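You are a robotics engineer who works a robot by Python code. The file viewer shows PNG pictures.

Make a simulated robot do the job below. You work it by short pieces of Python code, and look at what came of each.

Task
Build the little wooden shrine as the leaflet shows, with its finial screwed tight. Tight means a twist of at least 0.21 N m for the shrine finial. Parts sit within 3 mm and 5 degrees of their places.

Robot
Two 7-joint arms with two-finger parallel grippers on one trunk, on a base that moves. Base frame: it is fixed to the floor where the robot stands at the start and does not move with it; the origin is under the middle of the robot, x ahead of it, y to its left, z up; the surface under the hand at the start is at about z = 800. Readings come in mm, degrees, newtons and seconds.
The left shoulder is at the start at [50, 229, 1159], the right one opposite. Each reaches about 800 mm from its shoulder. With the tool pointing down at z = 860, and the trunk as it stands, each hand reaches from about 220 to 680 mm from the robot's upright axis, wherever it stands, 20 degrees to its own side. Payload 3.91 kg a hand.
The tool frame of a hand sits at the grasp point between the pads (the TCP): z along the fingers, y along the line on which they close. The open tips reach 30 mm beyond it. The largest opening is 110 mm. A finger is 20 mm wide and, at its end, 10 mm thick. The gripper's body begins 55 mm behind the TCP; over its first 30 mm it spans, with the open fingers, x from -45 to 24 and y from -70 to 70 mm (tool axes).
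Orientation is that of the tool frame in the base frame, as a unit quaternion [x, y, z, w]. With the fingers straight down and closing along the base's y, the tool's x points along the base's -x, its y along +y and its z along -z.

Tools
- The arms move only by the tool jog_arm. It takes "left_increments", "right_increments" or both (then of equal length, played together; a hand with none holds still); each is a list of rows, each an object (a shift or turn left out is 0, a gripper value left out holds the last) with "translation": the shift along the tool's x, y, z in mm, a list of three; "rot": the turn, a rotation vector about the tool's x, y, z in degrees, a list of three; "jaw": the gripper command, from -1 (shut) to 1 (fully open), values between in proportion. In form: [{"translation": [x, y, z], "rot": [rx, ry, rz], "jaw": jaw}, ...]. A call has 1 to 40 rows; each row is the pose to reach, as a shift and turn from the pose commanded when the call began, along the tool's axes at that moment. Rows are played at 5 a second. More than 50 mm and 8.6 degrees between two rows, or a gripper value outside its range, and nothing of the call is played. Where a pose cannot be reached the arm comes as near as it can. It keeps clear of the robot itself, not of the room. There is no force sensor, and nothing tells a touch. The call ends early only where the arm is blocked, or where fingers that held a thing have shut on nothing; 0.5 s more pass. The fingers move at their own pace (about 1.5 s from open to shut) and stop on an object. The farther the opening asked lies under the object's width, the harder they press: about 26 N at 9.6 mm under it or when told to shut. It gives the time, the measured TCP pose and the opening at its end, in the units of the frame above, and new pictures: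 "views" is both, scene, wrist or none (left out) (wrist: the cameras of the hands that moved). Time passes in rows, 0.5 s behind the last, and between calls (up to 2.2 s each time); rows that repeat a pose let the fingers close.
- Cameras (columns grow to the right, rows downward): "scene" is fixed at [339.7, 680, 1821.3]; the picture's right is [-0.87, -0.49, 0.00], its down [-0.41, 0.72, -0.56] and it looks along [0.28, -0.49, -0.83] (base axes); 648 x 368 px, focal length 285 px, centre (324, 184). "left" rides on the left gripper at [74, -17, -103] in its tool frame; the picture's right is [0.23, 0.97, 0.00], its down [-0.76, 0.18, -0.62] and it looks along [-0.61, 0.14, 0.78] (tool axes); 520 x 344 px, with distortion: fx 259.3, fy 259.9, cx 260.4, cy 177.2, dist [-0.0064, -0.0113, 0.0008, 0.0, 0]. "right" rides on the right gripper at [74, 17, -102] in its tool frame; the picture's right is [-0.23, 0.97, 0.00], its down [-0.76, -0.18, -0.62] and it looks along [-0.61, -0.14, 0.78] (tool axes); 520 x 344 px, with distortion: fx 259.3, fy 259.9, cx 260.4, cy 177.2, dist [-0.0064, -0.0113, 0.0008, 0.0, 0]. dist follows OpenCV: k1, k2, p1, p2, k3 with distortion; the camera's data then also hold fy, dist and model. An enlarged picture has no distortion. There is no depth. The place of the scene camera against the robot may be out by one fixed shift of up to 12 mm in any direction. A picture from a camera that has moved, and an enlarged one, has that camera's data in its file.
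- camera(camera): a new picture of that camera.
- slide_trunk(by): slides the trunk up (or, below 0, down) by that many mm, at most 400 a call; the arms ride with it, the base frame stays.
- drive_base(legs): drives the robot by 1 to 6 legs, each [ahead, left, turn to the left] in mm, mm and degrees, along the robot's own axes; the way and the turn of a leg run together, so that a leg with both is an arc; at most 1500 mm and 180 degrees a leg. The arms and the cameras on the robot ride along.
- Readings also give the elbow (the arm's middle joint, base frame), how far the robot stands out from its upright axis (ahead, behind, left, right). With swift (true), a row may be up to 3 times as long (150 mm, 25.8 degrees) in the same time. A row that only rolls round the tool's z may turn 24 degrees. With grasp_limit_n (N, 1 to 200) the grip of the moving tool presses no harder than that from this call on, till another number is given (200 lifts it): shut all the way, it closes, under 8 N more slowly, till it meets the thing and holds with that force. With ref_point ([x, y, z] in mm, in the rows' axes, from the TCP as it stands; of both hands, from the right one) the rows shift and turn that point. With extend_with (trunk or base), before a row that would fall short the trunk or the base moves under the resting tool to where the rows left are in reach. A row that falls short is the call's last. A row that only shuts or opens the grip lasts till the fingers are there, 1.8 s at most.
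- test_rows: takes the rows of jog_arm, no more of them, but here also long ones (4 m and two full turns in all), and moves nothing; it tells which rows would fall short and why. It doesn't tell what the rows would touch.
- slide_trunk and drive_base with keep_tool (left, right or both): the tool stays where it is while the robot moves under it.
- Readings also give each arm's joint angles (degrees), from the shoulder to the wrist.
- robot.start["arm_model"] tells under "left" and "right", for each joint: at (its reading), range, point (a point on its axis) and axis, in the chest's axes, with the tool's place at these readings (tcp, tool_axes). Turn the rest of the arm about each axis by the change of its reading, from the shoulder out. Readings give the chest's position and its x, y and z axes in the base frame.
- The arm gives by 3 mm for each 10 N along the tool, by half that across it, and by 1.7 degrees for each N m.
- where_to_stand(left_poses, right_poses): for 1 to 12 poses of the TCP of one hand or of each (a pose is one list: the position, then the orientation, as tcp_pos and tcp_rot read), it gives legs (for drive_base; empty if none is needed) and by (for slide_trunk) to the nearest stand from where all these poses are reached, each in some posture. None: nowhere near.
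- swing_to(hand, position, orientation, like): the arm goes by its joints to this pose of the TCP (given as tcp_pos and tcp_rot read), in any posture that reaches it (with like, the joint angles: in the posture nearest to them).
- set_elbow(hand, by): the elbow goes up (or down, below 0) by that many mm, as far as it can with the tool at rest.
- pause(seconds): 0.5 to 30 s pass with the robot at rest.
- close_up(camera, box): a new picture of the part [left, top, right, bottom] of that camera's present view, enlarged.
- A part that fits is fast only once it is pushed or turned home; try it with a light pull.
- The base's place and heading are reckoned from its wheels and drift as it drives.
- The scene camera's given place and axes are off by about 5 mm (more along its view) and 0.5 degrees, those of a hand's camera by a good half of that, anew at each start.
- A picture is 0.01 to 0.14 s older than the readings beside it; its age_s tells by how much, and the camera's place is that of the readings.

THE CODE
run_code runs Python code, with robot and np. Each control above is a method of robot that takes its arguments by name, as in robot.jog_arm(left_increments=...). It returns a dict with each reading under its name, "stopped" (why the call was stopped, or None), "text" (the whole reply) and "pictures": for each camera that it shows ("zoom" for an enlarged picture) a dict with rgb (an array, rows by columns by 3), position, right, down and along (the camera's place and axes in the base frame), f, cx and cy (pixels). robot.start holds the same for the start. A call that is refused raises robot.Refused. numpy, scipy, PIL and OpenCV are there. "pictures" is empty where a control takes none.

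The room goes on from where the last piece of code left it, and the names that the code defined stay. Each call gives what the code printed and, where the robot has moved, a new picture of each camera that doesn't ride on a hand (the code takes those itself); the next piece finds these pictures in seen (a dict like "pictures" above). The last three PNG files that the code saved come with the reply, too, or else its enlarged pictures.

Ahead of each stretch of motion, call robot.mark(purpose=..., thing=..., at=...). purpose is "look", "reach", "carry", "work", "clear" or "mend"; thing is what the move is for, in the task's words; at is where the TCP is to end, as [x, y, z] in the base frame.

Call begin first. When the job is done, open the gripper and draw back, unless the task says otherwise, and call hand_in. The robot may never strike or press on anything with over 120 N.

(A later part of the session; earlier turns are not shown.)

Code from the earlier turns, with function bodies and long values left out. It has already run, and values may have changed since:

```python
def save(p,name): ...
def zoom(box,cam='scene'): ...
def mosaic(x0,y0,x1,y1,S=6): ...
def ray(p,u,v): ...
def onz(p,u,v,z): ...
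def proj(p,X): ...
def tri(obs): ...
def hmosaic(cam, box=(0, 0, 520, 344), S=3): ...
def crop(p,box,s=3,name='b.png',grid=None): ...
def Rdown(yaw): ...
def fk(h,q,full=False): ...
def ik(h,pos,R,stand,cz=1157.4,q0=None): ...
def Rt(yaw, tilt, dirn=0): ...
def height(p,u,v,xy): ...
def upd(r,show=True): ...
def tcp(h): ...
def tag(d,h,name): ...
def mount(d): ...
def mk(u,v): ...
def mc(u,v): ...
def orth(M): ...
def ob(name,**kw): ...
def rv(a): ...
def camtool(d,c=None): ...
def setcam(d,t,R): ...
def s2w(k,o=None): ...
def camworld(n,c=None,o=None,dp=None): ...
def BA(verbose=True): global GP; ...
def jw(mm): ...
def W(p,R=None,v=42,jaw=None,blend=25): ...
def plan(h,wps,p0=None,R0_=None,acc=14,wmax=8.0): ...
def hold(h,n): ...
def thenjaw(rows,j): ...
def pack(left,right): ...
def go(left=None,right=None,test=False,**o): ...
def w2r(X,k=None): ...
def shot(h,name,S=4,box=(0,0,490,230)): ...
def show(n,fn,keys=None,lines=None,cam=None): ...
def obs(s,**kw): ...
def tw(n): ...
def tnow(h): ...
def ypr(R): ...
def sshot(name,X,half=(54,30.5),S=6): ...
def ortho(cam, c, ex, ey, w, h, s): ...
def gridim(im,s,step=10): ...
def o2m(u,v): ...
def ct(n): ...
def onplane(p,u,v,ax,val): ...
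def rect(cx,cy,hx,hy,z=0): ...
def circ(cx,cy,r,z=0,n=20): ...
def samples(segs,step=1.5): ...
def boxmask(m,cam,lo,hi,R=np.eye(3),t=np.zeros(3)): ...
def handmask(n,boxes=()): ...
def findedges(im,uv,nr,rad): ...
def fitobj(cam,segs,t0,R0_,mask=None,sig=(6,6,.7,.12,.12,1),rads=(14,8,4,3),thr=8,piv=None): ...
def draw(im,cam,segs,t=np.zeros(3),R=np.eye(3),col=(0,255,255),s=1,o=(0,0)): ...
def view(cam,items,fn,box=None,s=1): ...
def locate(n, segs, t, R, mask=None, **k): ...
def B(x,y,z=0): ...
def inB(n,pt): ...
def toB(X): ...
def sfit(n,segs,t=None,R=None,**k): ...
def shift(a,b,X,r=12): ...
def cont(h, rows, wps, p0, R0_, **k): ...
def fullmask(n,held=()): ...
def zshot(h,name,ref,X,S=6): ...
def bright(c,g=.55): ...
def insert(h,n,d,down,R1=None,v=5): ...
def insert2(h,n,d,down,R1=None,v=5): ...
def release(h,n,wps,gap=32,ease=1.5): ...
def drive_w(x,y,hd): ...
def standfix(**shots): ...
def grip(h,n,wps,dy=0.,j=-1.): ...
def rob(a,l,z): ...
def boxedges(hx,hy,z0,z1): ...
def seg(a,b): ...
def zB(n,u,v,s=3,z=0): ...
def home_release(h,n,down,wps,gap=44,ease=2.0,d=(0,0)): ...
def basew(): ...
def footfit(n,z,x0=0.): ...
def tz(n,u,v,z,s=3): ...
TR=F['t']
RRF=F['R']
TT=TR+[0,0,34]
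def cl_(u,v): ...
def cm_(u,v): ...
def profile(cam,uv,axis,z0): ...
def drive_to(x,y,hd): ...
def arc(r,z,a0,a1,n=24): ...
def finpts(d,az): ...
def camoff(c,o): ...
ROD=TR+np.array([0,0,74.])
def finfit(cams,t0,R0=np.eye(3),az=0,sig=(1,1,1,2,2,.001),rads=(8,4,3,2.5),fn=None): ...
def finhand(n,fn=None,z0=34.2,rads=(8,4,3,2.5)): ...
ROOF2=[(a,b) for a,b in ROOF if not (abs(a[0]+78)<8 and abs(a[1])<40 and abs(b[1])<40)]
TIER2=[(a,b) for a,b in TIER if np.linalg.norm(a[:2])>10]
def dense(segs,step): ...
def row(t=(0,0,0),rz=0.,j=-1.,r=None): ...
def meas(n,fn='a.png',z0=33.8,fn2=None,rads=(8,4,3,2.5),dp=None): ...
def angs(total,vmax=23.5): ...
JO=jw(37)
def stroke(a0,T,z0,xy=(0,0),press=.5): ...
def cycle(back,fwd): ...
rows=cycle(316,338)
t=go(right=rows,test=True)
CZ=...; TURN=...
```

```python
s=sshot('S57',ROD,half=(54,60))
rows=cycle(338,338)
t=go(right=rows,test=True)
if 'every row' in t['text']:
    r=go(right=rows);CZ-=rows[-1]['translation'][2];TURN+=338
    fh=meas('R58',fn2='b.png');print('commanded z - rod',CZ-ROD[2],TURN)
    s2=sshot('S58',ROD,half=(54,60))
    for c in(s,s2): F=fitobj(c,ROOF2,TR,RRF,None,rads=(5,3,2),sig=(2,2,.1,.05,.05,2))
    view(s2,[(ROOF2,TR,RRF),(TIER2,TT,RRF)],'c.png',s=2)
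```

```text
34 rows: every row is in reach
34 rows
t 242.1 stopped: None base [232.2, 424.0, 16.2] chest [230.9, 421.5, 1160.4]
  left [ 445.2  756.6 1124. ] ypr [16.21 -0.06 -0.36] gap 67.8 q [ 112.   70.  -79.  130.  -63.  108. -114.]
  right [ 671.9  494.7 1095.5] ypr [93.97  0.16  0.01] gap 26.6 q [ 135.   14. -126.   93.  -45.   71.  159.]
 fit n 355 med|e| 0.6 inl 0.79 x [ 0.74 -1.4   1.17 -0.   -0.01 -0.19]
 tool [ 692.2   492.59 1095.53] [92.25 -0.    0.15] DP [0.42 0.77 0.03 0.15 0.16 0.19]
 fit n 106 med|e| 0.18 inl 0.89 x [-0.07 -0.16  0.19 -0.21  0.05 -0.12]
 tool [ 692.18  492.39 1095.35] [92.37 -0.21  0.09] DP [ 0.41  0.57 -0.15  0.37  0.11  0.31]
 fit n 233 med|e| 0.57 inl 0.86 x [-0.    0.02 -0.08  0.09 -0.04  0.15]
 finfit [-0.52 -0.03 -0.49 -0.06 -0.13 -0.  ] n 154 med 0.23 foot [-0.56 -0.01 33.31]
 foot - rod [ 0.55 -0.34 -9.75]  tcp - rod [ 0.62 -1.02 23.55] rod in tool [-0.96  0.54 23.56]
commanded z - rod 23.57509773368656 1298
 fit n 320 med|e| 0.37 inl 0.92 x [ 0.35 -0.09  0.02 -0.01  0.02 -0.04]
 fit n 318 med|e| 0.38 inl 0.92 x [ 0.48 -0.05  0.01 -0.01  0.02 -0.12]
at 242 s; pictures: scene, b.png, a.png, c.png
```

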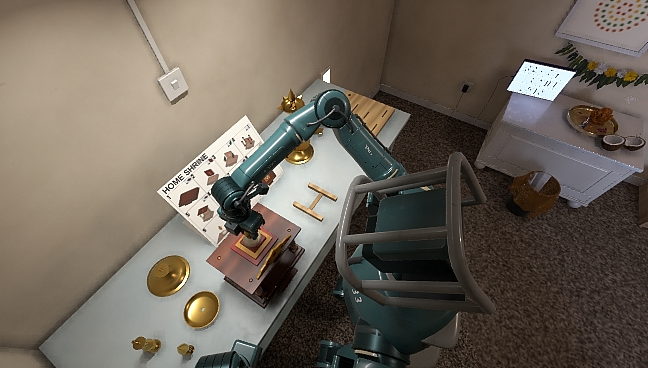

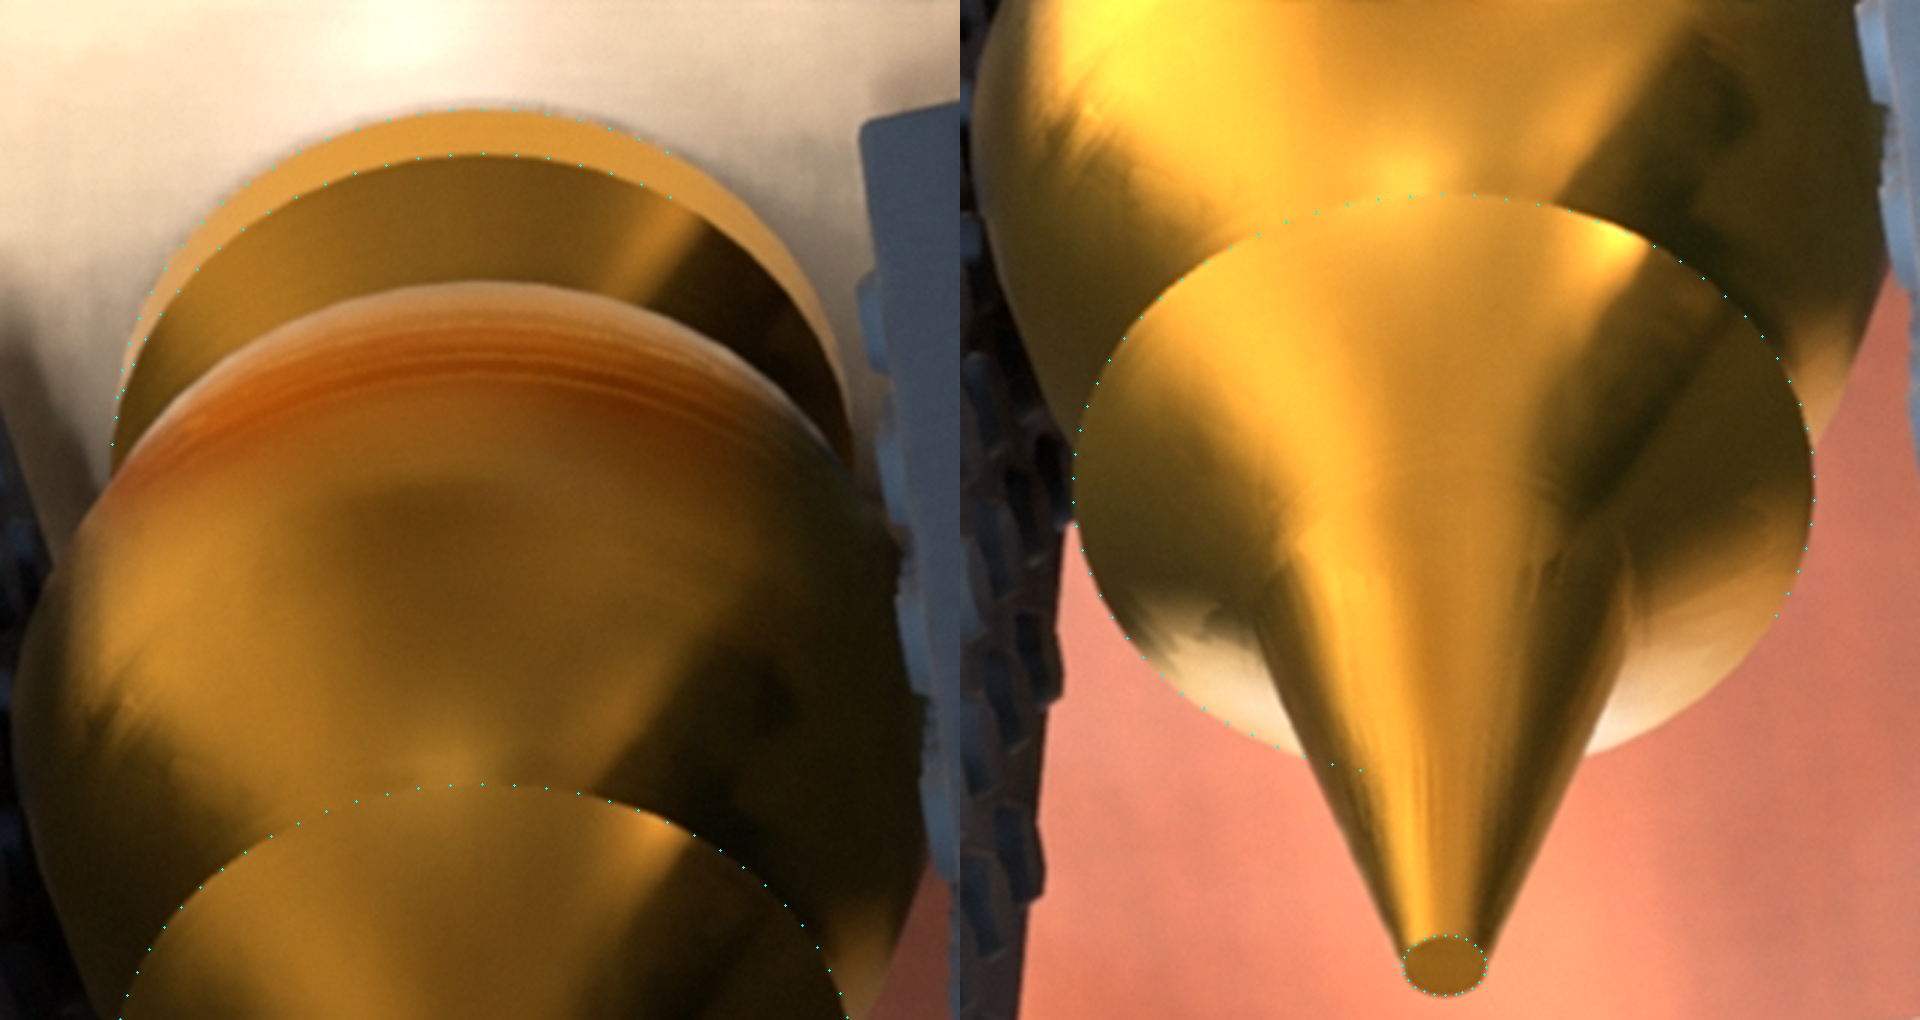

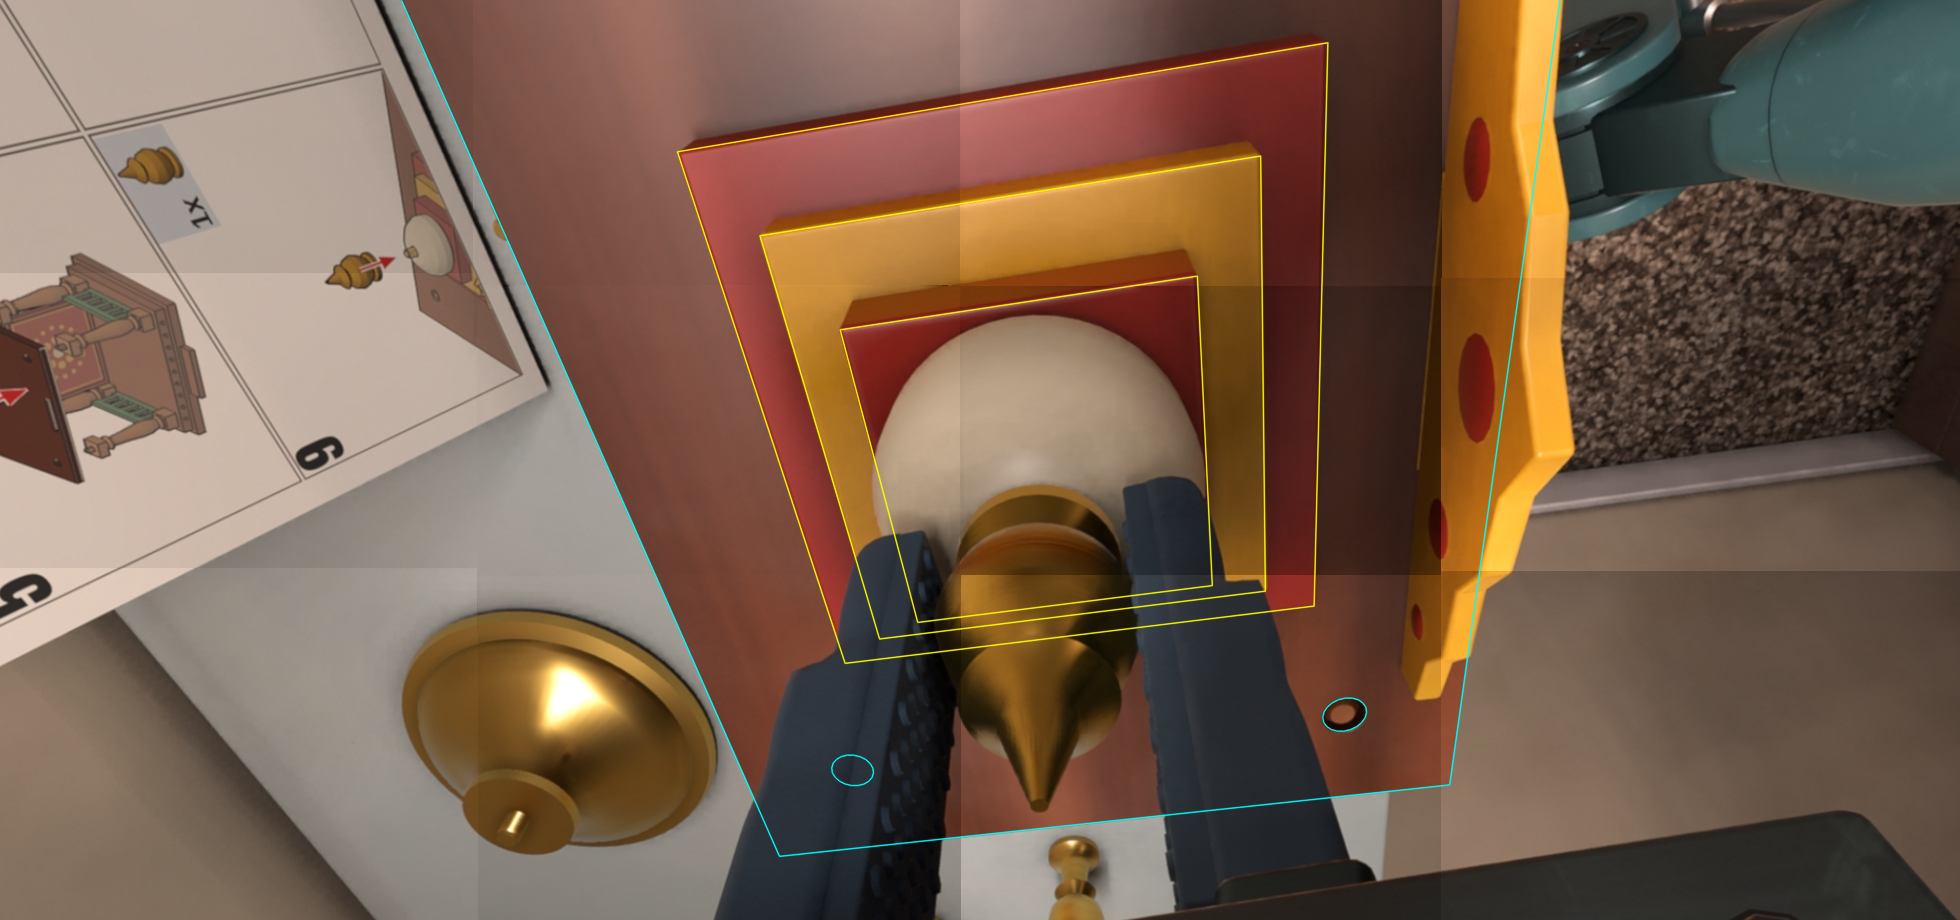

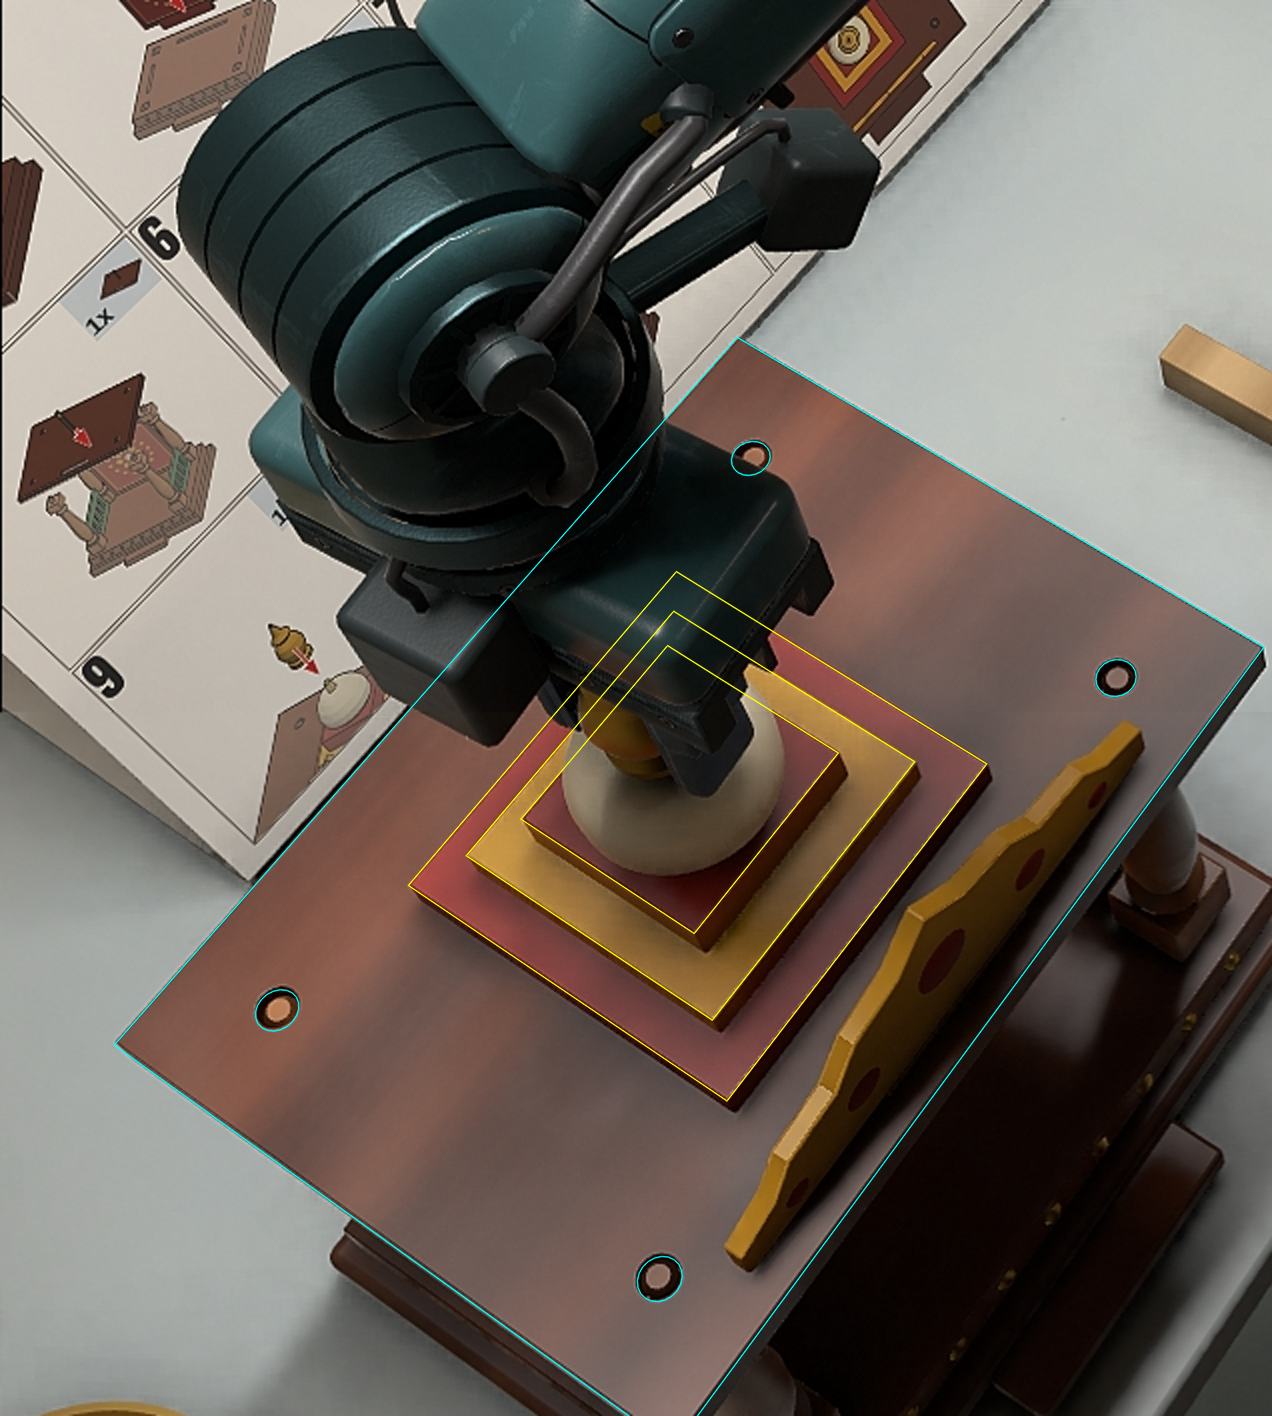

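```python
p,R=tw('R58');d=R.inv().apply([-.4,.6,0]);d[2]=-.7
rows=[row((0,0,0),0,JO)]+[row(d*min(1,-a/100),a,JO) for a in angs(-330)]
t=go(right=rows,test=True)
if 'every row' in t['text']:
    r=go(right=rows);CZ+=.7
    fh=meas('R59',fn2='b.png',rads=(14,8,4,3,2.5));print('commanded z - rod',CZ-ROD[2],TURN)
    def sroof(n,fn=None):
        c=sshot(n,ROD,half=(54,60));F=fitobj(c,ROOF2,TR,RRF,None,rads=(14,8,5,3,2),sig=(2,2,.1,.05,.05,2))
        if fn: view(c,[(ROOF2,TR,RRF),(TIER2,TT,RRF)],fn,s=2)
        return F['x']
    sroof('S59')
```

```text
16 rows: every row is in reach
16 rows
t 245.9 stopped: None base [232.2, 424.0, 16.2] chest [230.7, 422.4, 1160.2]
  left [ 445.3  756.7 1124. ] ypr [16.21 -0.06 -0.36] gap 67.8 q [ 112.   69.  -79.  130.  -63.  108. -114.]
  right [ 671.5  496.1 1097.5] ypr [64.11 -0.1  -0.06] gap 36.7 q [ 104.   22.  -86.   93.  -76.   99. -156.]
 fit n 395 med|e| 1.2 inl 0.63 x [ 0.66 -0.45  1.83  0.03 -0.15 -0.11]
 tool [ 692.17  493.11 1096.87] [62.31 -0.07  0.26] DP [ 0.78 -0.12 -0.63  0.12  0.29  0.11]
 fit n 157 med|e| 0.17 inl 0.96 x [ 0.37 -0.01 -0.16  0.06  0.19  0.06]
 tool [ 691.47  493.22 1097.03] [62.25 -0.11  0.05] DP [ 0.07 -0.03 -0.47  0.06  0.1   0.05]
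 fit n 230 med|e| 0.77 inl 0.7 x [-0.79 -0.26  0.87 -0.03 -0.05  0.15]
 finfit [-0.   -0.2   0.56 -0.07  0.08  0.  ] n 163 med 0.17 foot [ 0.02 -0.18 34.36]
 foot - rod [ 0.06 -0.22 -9.12]  tcp - rod [-0.09 -0.19 25.24] rod in tool [-0.16 -0.01 25.24]
commanded z - rod 24.275097733686607 1298
 fit n 322 med|e| 0.35 inl 0.92 x [ 0.47 -0.05  0.01 -0.01  0.01 -0.09]
at 246 s; pictures: scene, b.png, a.png
```

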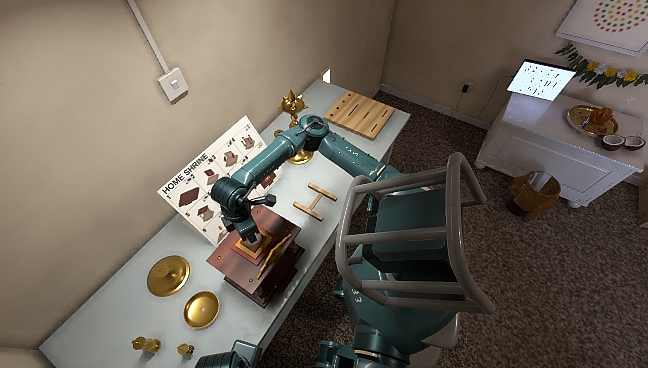

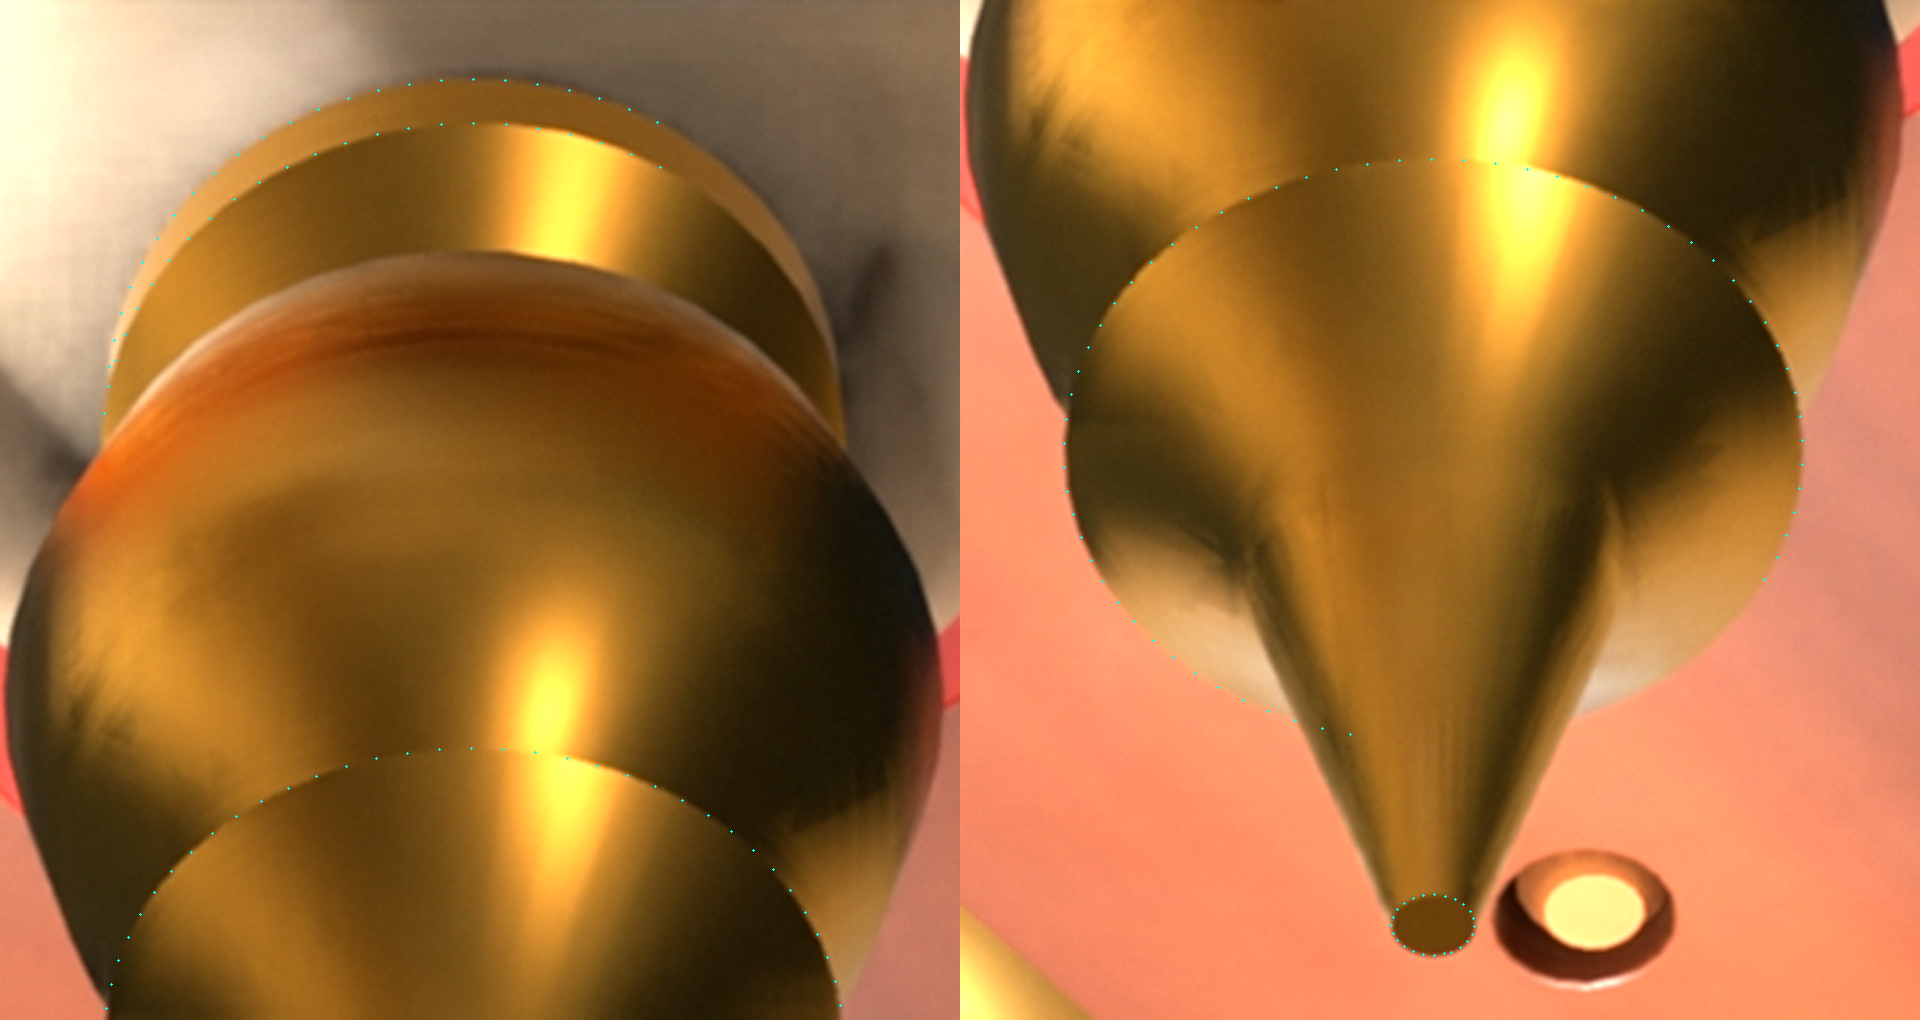

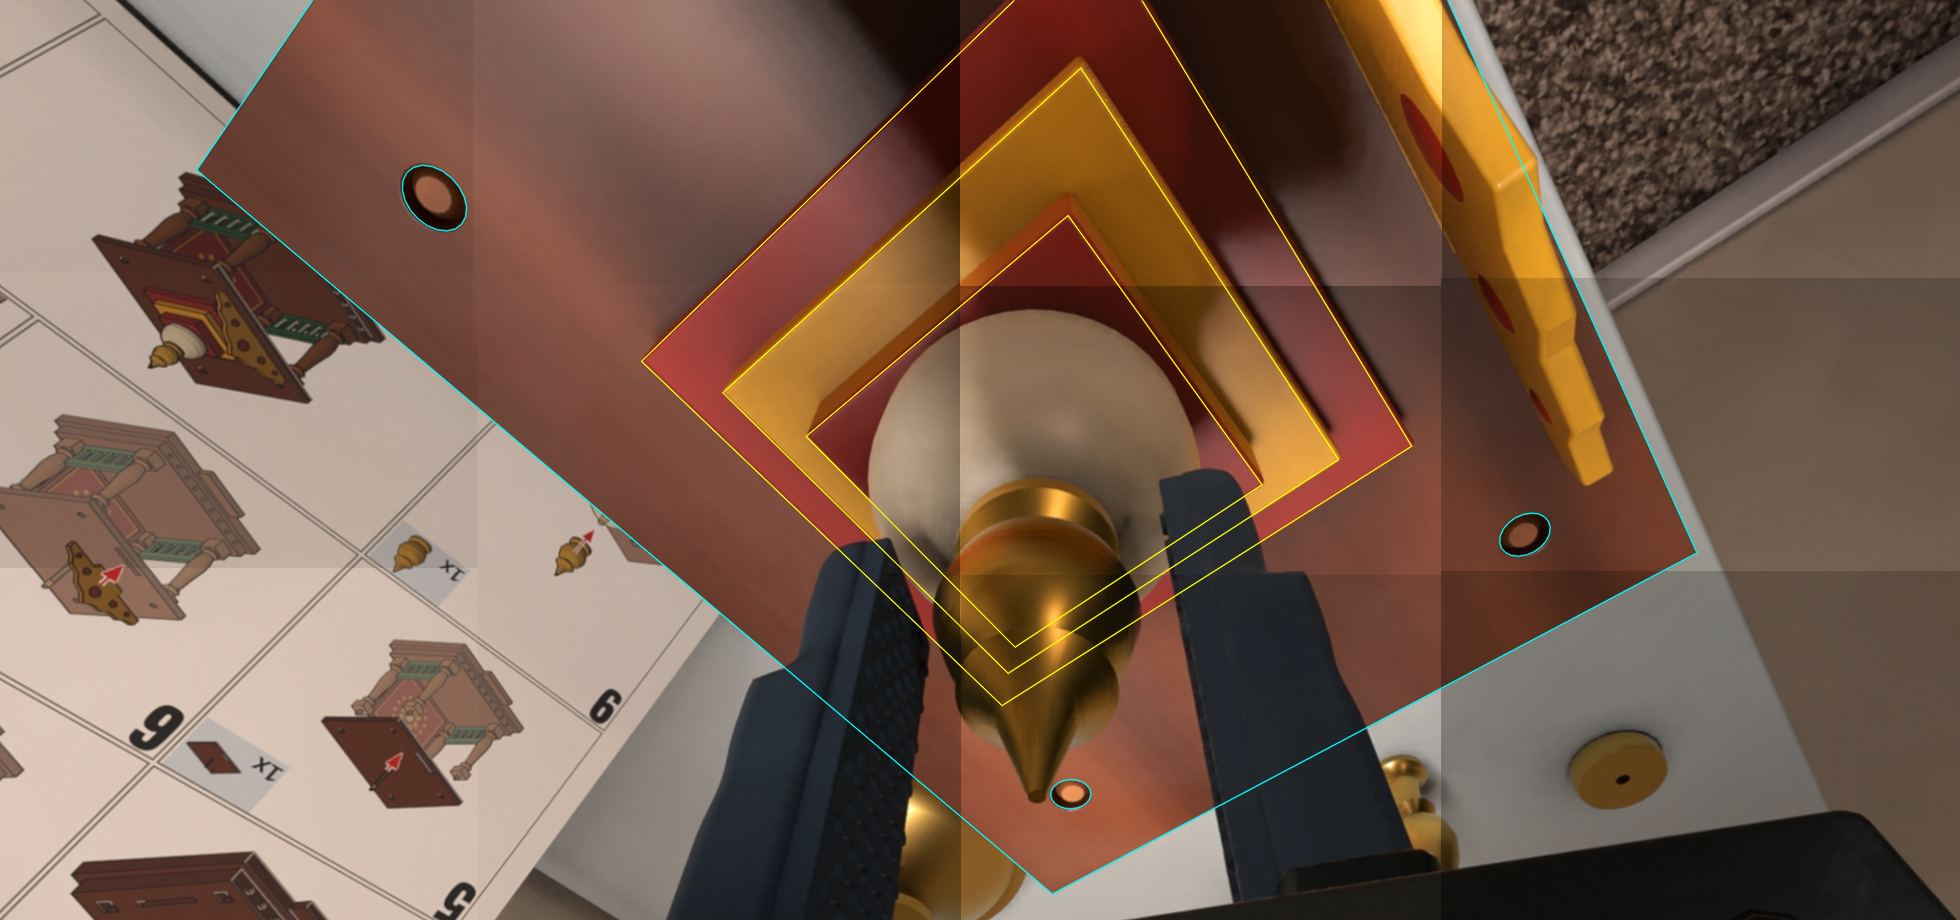

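```python
rows=[row((0,0,0),0,-1)]+stroke(0,155,0,(0,0),press=1.2)
r=go(right=rows);CZ-=rows[-1]['translation'][2];TURN+=155;CY=62.12-155
def check(n):
    fh=meas(n,fn2='b.png');x=sroof('S'+n[1:],'c.png')
    w=lambda a:(a+180)%360-180
    print('TURN',TURN,'lag by vision',round(w(ypr(tw(n)[1])[0]+x[5]-CY),2),'lag by reading',round(w(ypr(tcp('right')[1])[0]-1.9-CY),2),'roof',x[[0,1,5]],'cmd z',CZ-ROD[2])
check('R60')
```

```text
9 rows
t 248.5 stopped: None base [232.2, 424.0, 16.2] chest [232.2, 421.6, 1158.9]
  left [ 444.9  756.8 1124. ] ypr [16.21 -0.06 -0.36] gap 67.8 q [ 112.   69.  -79.  130.  -63.  108. -114.]
  right [ 671.3  495.7 1096.2] ypr [-90.65  -0.24   0.24] gap 26.5 q [ 116.   22. -100.   93.  -66.   89.   -4.]
 fit n 350 med|e| 0.94 inl 0.64 x [ 0.25 -1.42  0.8   0.06 -0.07 -0.38]
 tool [ 692.22  493.74 1096.6 ] [-92.17  -0.15   0.03] DP [1.   0.91 0.4  0.09 0.22 0.38]
 fit n 99 med|e| 0.21 inl 0.94 x [ 0.31  0.31 -0.13  0.08  0.07 -0.05]
 tool [ 691.78  493.56 1096.73] [-92.12  -0.23   0.1 ] DP [0.57 0.72 0.53 0.01 0.14 0.44]
 fit n 236 med|e| 0.41 inl 0.79 x [-0.6  -0.39 -0.29  0.02 -0.01 -0.03]
 finfit [-0.34 -0.02  0.81  0.14  0.27 -0.  ] n 161 med 0.18 foot [-0.26 -0.07 34.61]
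 foot - rod [ 0.2  -0.25 -9.67]  tcp - rod [ 0.22  0.15 24.94] rod in tool [-0.06 -0.26 24.94]
 fit n 326 med|e| 0.44 inl 0.93 x [ 0.39  0.01  0.02 -0.02  0.   -0.32]
TURN 1453 lag by vision 0.44 lag by reading 0.33 roof [ 0.39  0.01 -0.32] cmd z 22.53690328924222
at 249 s; pictures: scene, b.png, a.png, c.png
```

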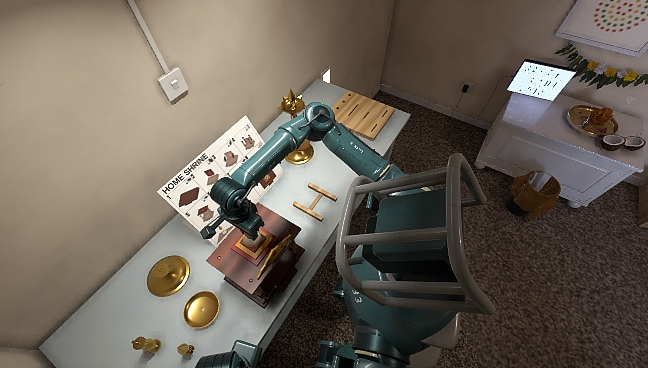

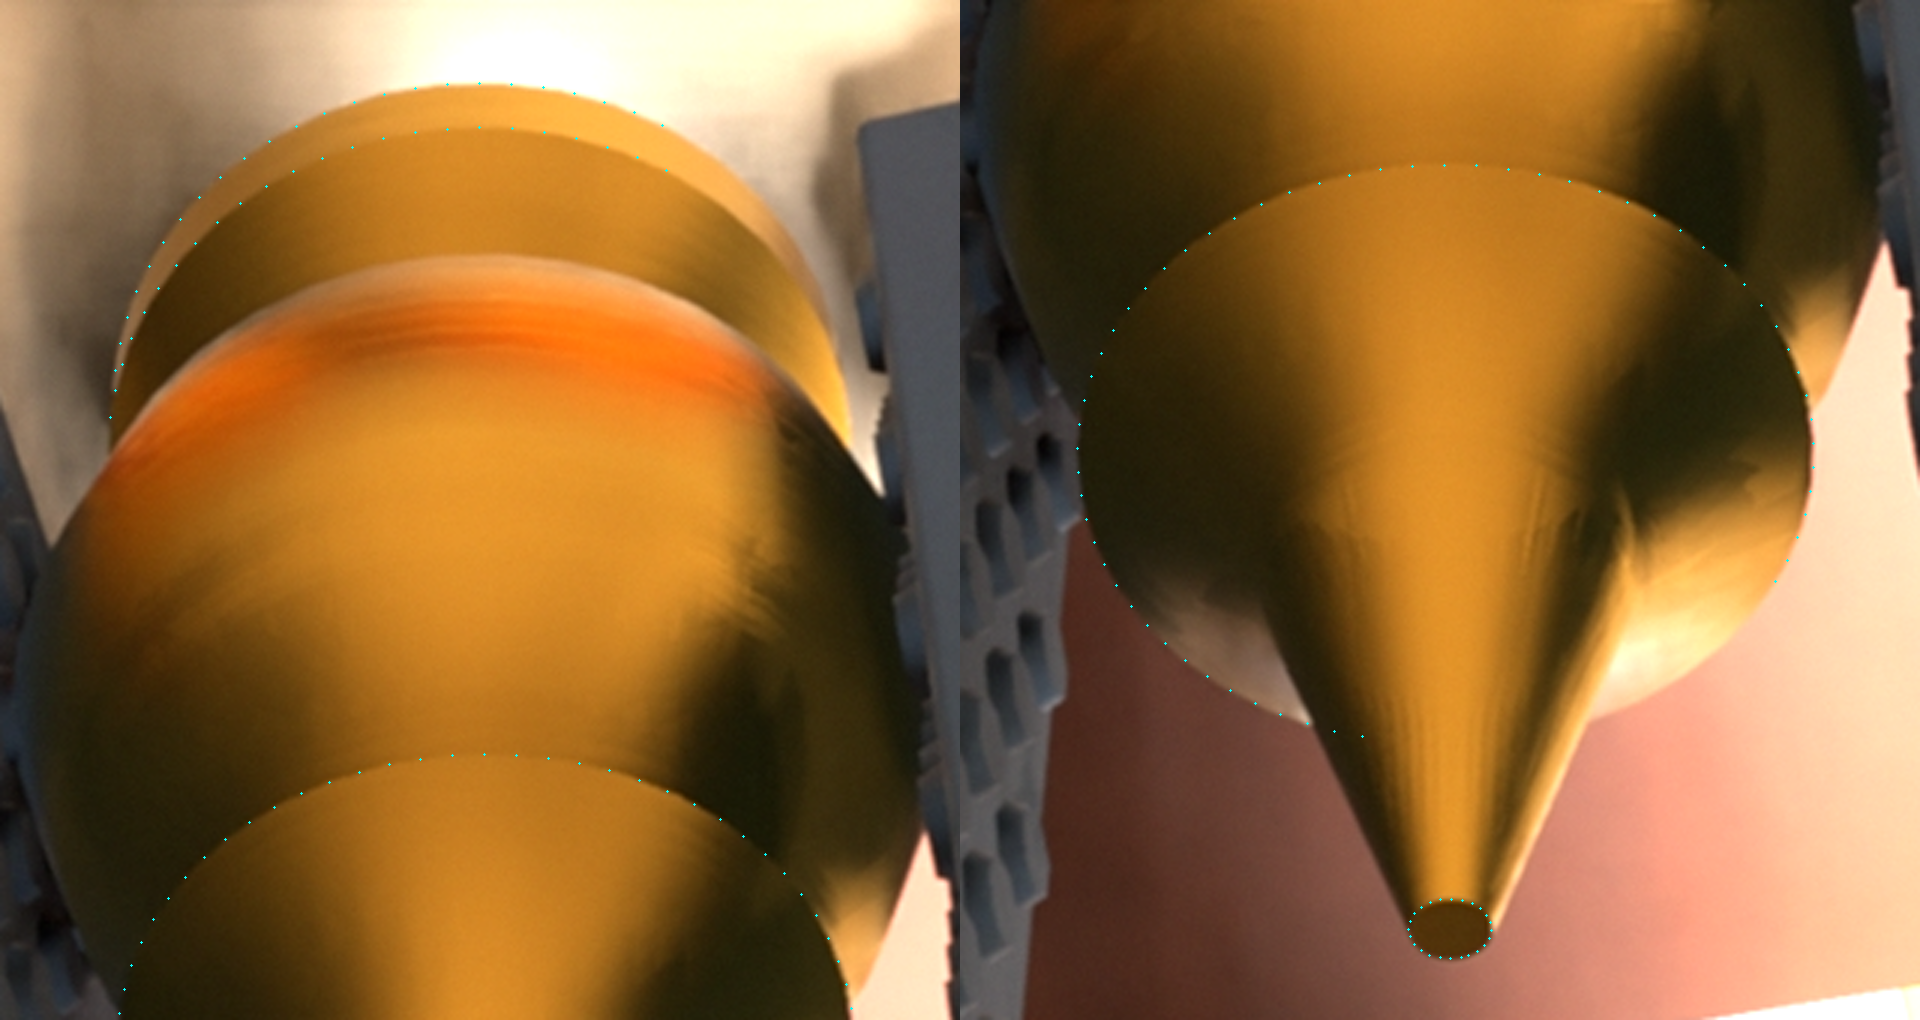

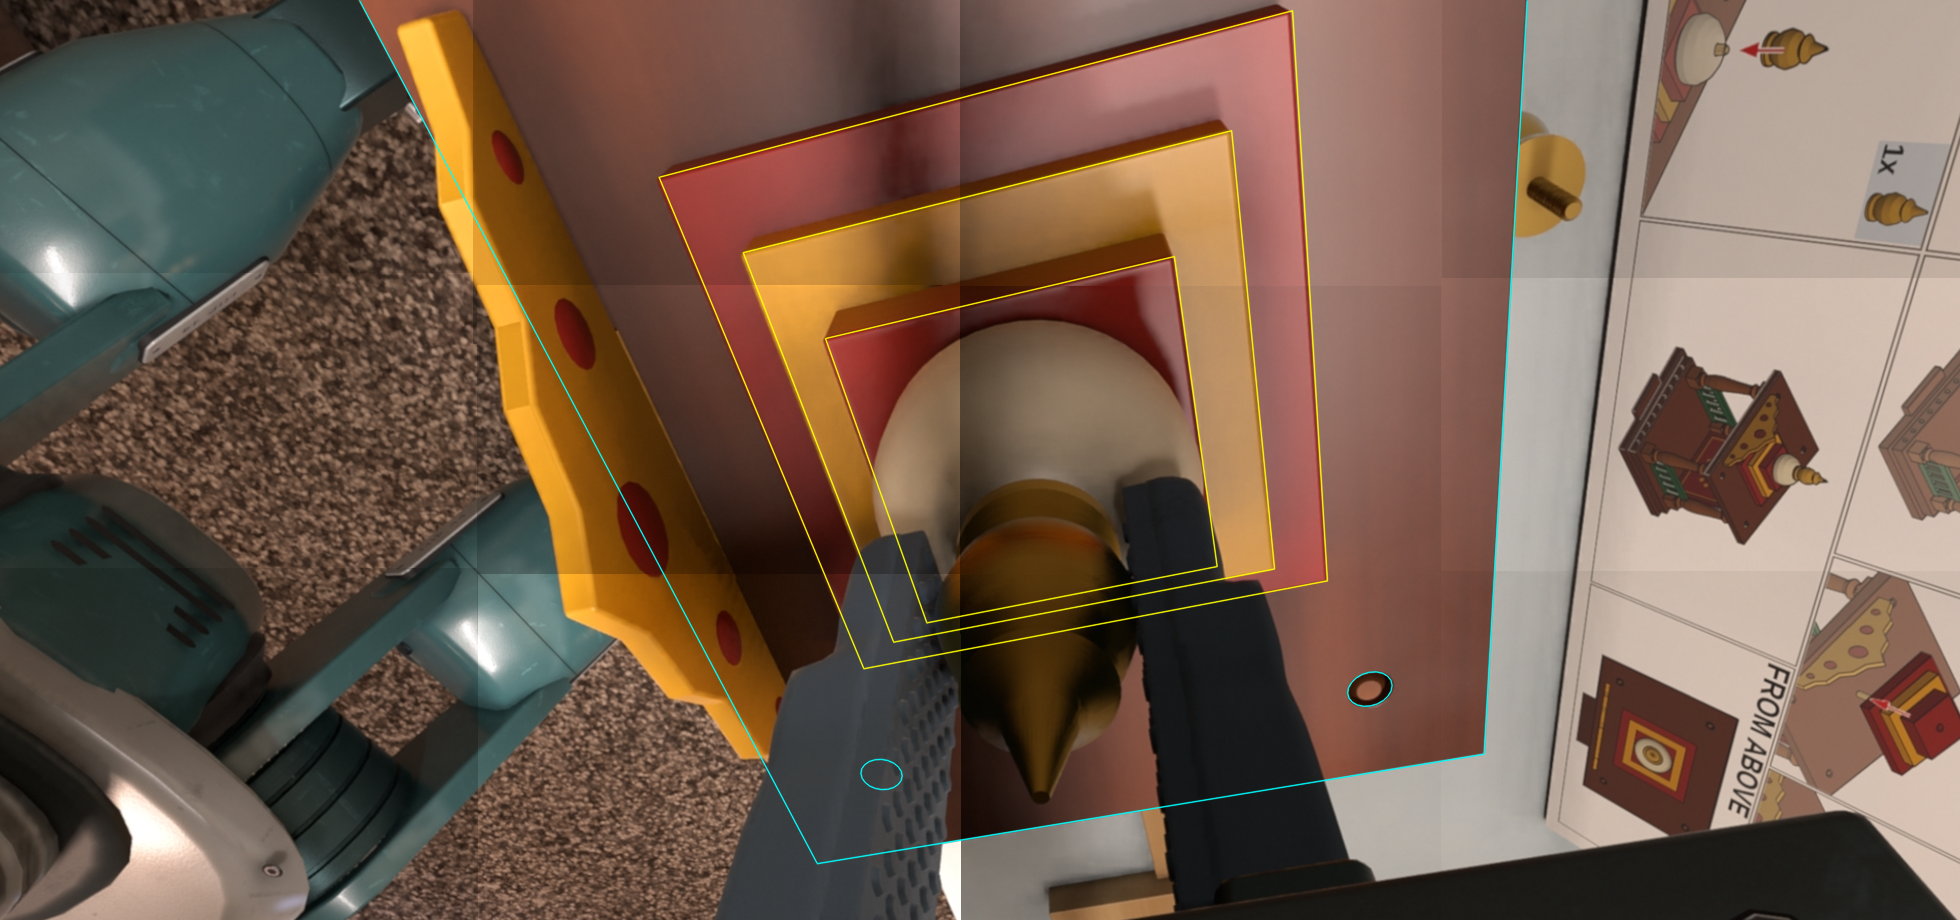

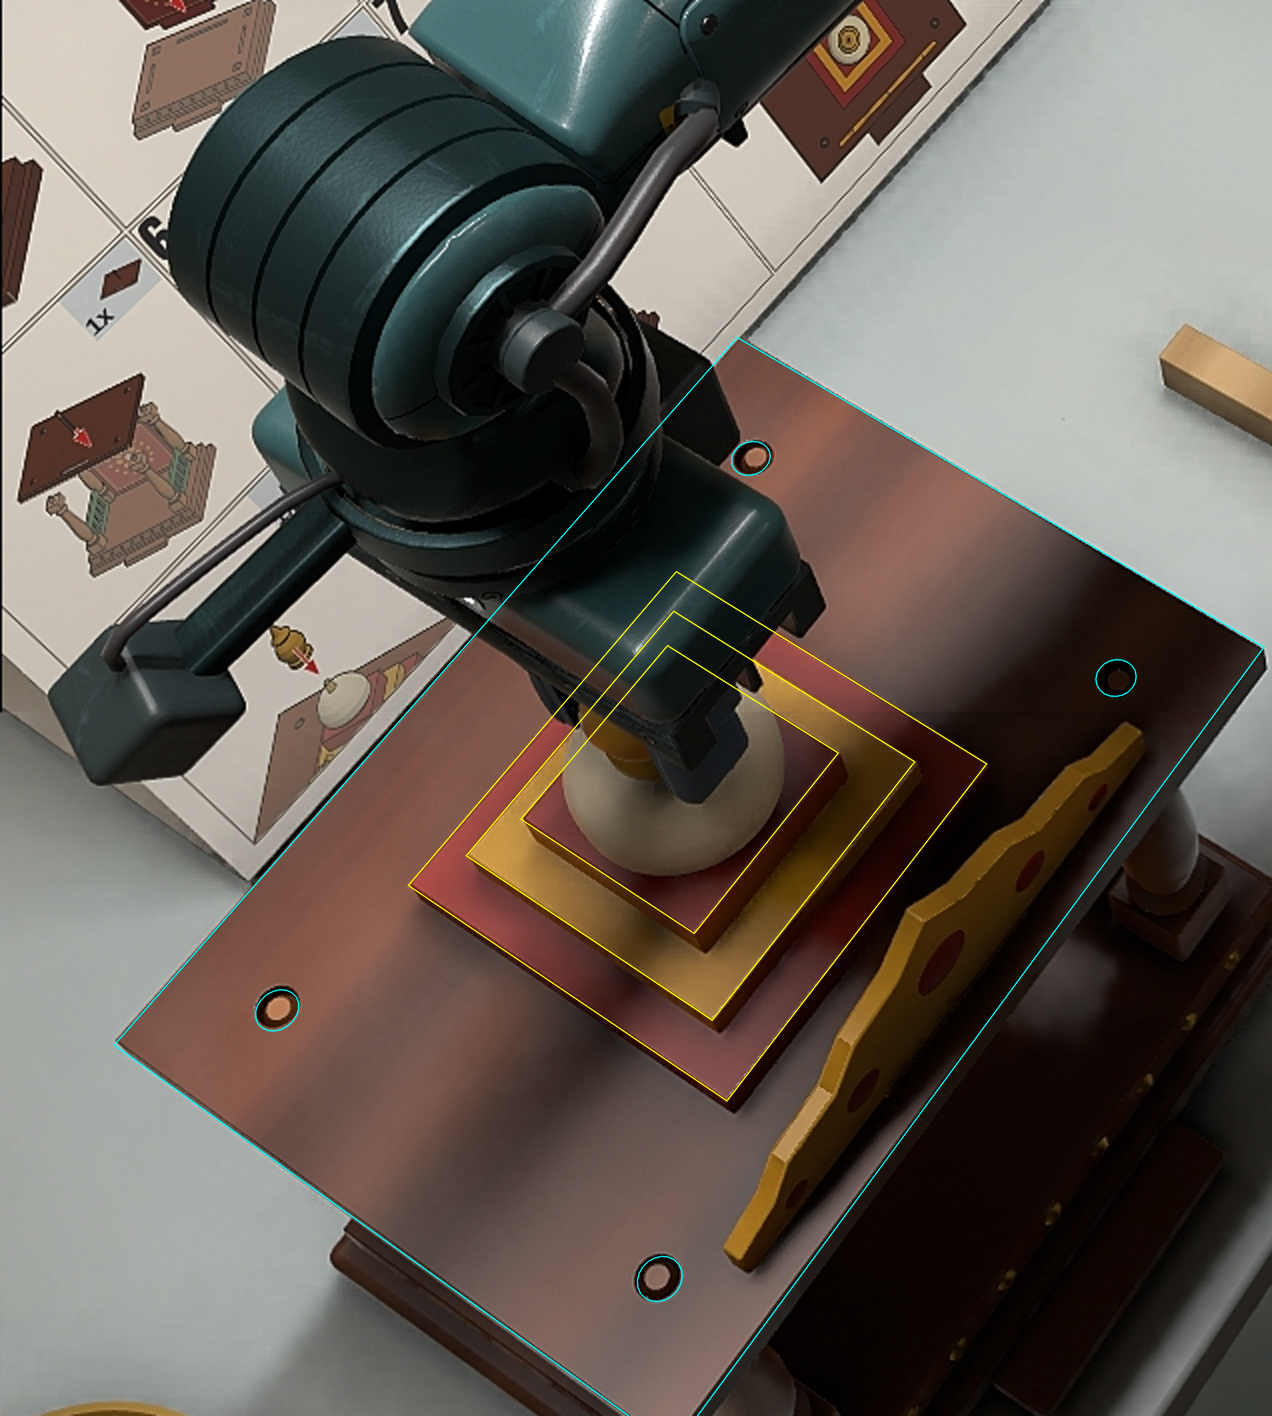

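```python
rows=[row((0,0,.1*k),5*k) for k in range(1,5)]
r=go(right=rows);CZ-=.4;TURN+=20;CY-=20
check('R61')
```

```text
4 rows
t 249.8 stopped: None base [232.2, 424.0, 16.2] chest [231.4, 421.8, 1160.5]
  left [ 445.1  756.6 1124. ] ypr [16.21 -0.06 -0.36] gap 67.8 q [ 112.   69.  -79.  130.  -63.  108. -114.]
  right [ 670.1  495.5 1095.7] ypr [-110.87    0.19    0.13] gap 26.5 q [ 118.   21. -103.   93.  -65.   87.   15.]
 fit n 390 med|e| 1.08 inl 0.71 x [-1.35 -1.21  0.95  0.14 -0.1  -0.3 ]
 tool [ 692.67  493.5  1095.94] [-112.48    0.11   -0.1 ] DP [2.66 0.89 0.24 0.01 0.25 0.3 ]
 fit n 139 med|e| 0.2 inl 0.94 x [ 0.27 -0.04 -0.01  0.12  0.13 -0.04]
 tool [ 692.17  493.75 1095.95] [-112.44    0.05    0.06] DP [ 2.16  1.12  0.25 -0.1   0.11  0.34]
 fit n 238 med|e| 0.34 inl 0.92 x [-0.53 -0.1  -0.43  0.04  0.06 -0.04]
 finfit [-0.2  -0.02 -0.09  0.2  -0.28 -0.  ] n 158 med 0.19 foot [-0.29 -0.08 33.71]
 foot - rod [ 0.48  0.12 -9.55]  tcp - rod [ 0.61  0.34 24.16] rod in tool [-0.57 -0.47 24.16]
 fit n 310 med|e| 0.46 inl 0.9 x [ 0.26  0.05  0.02 -0.02 -0.   -0.43]
TURN 1473 lag by vision 0.01 lag by reading 0.11 roof [ 0.26  0.05 -0.43] cmd z 22.136903289242127
at 250 s; pictures: scene, b.png, a.png, c.png
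```

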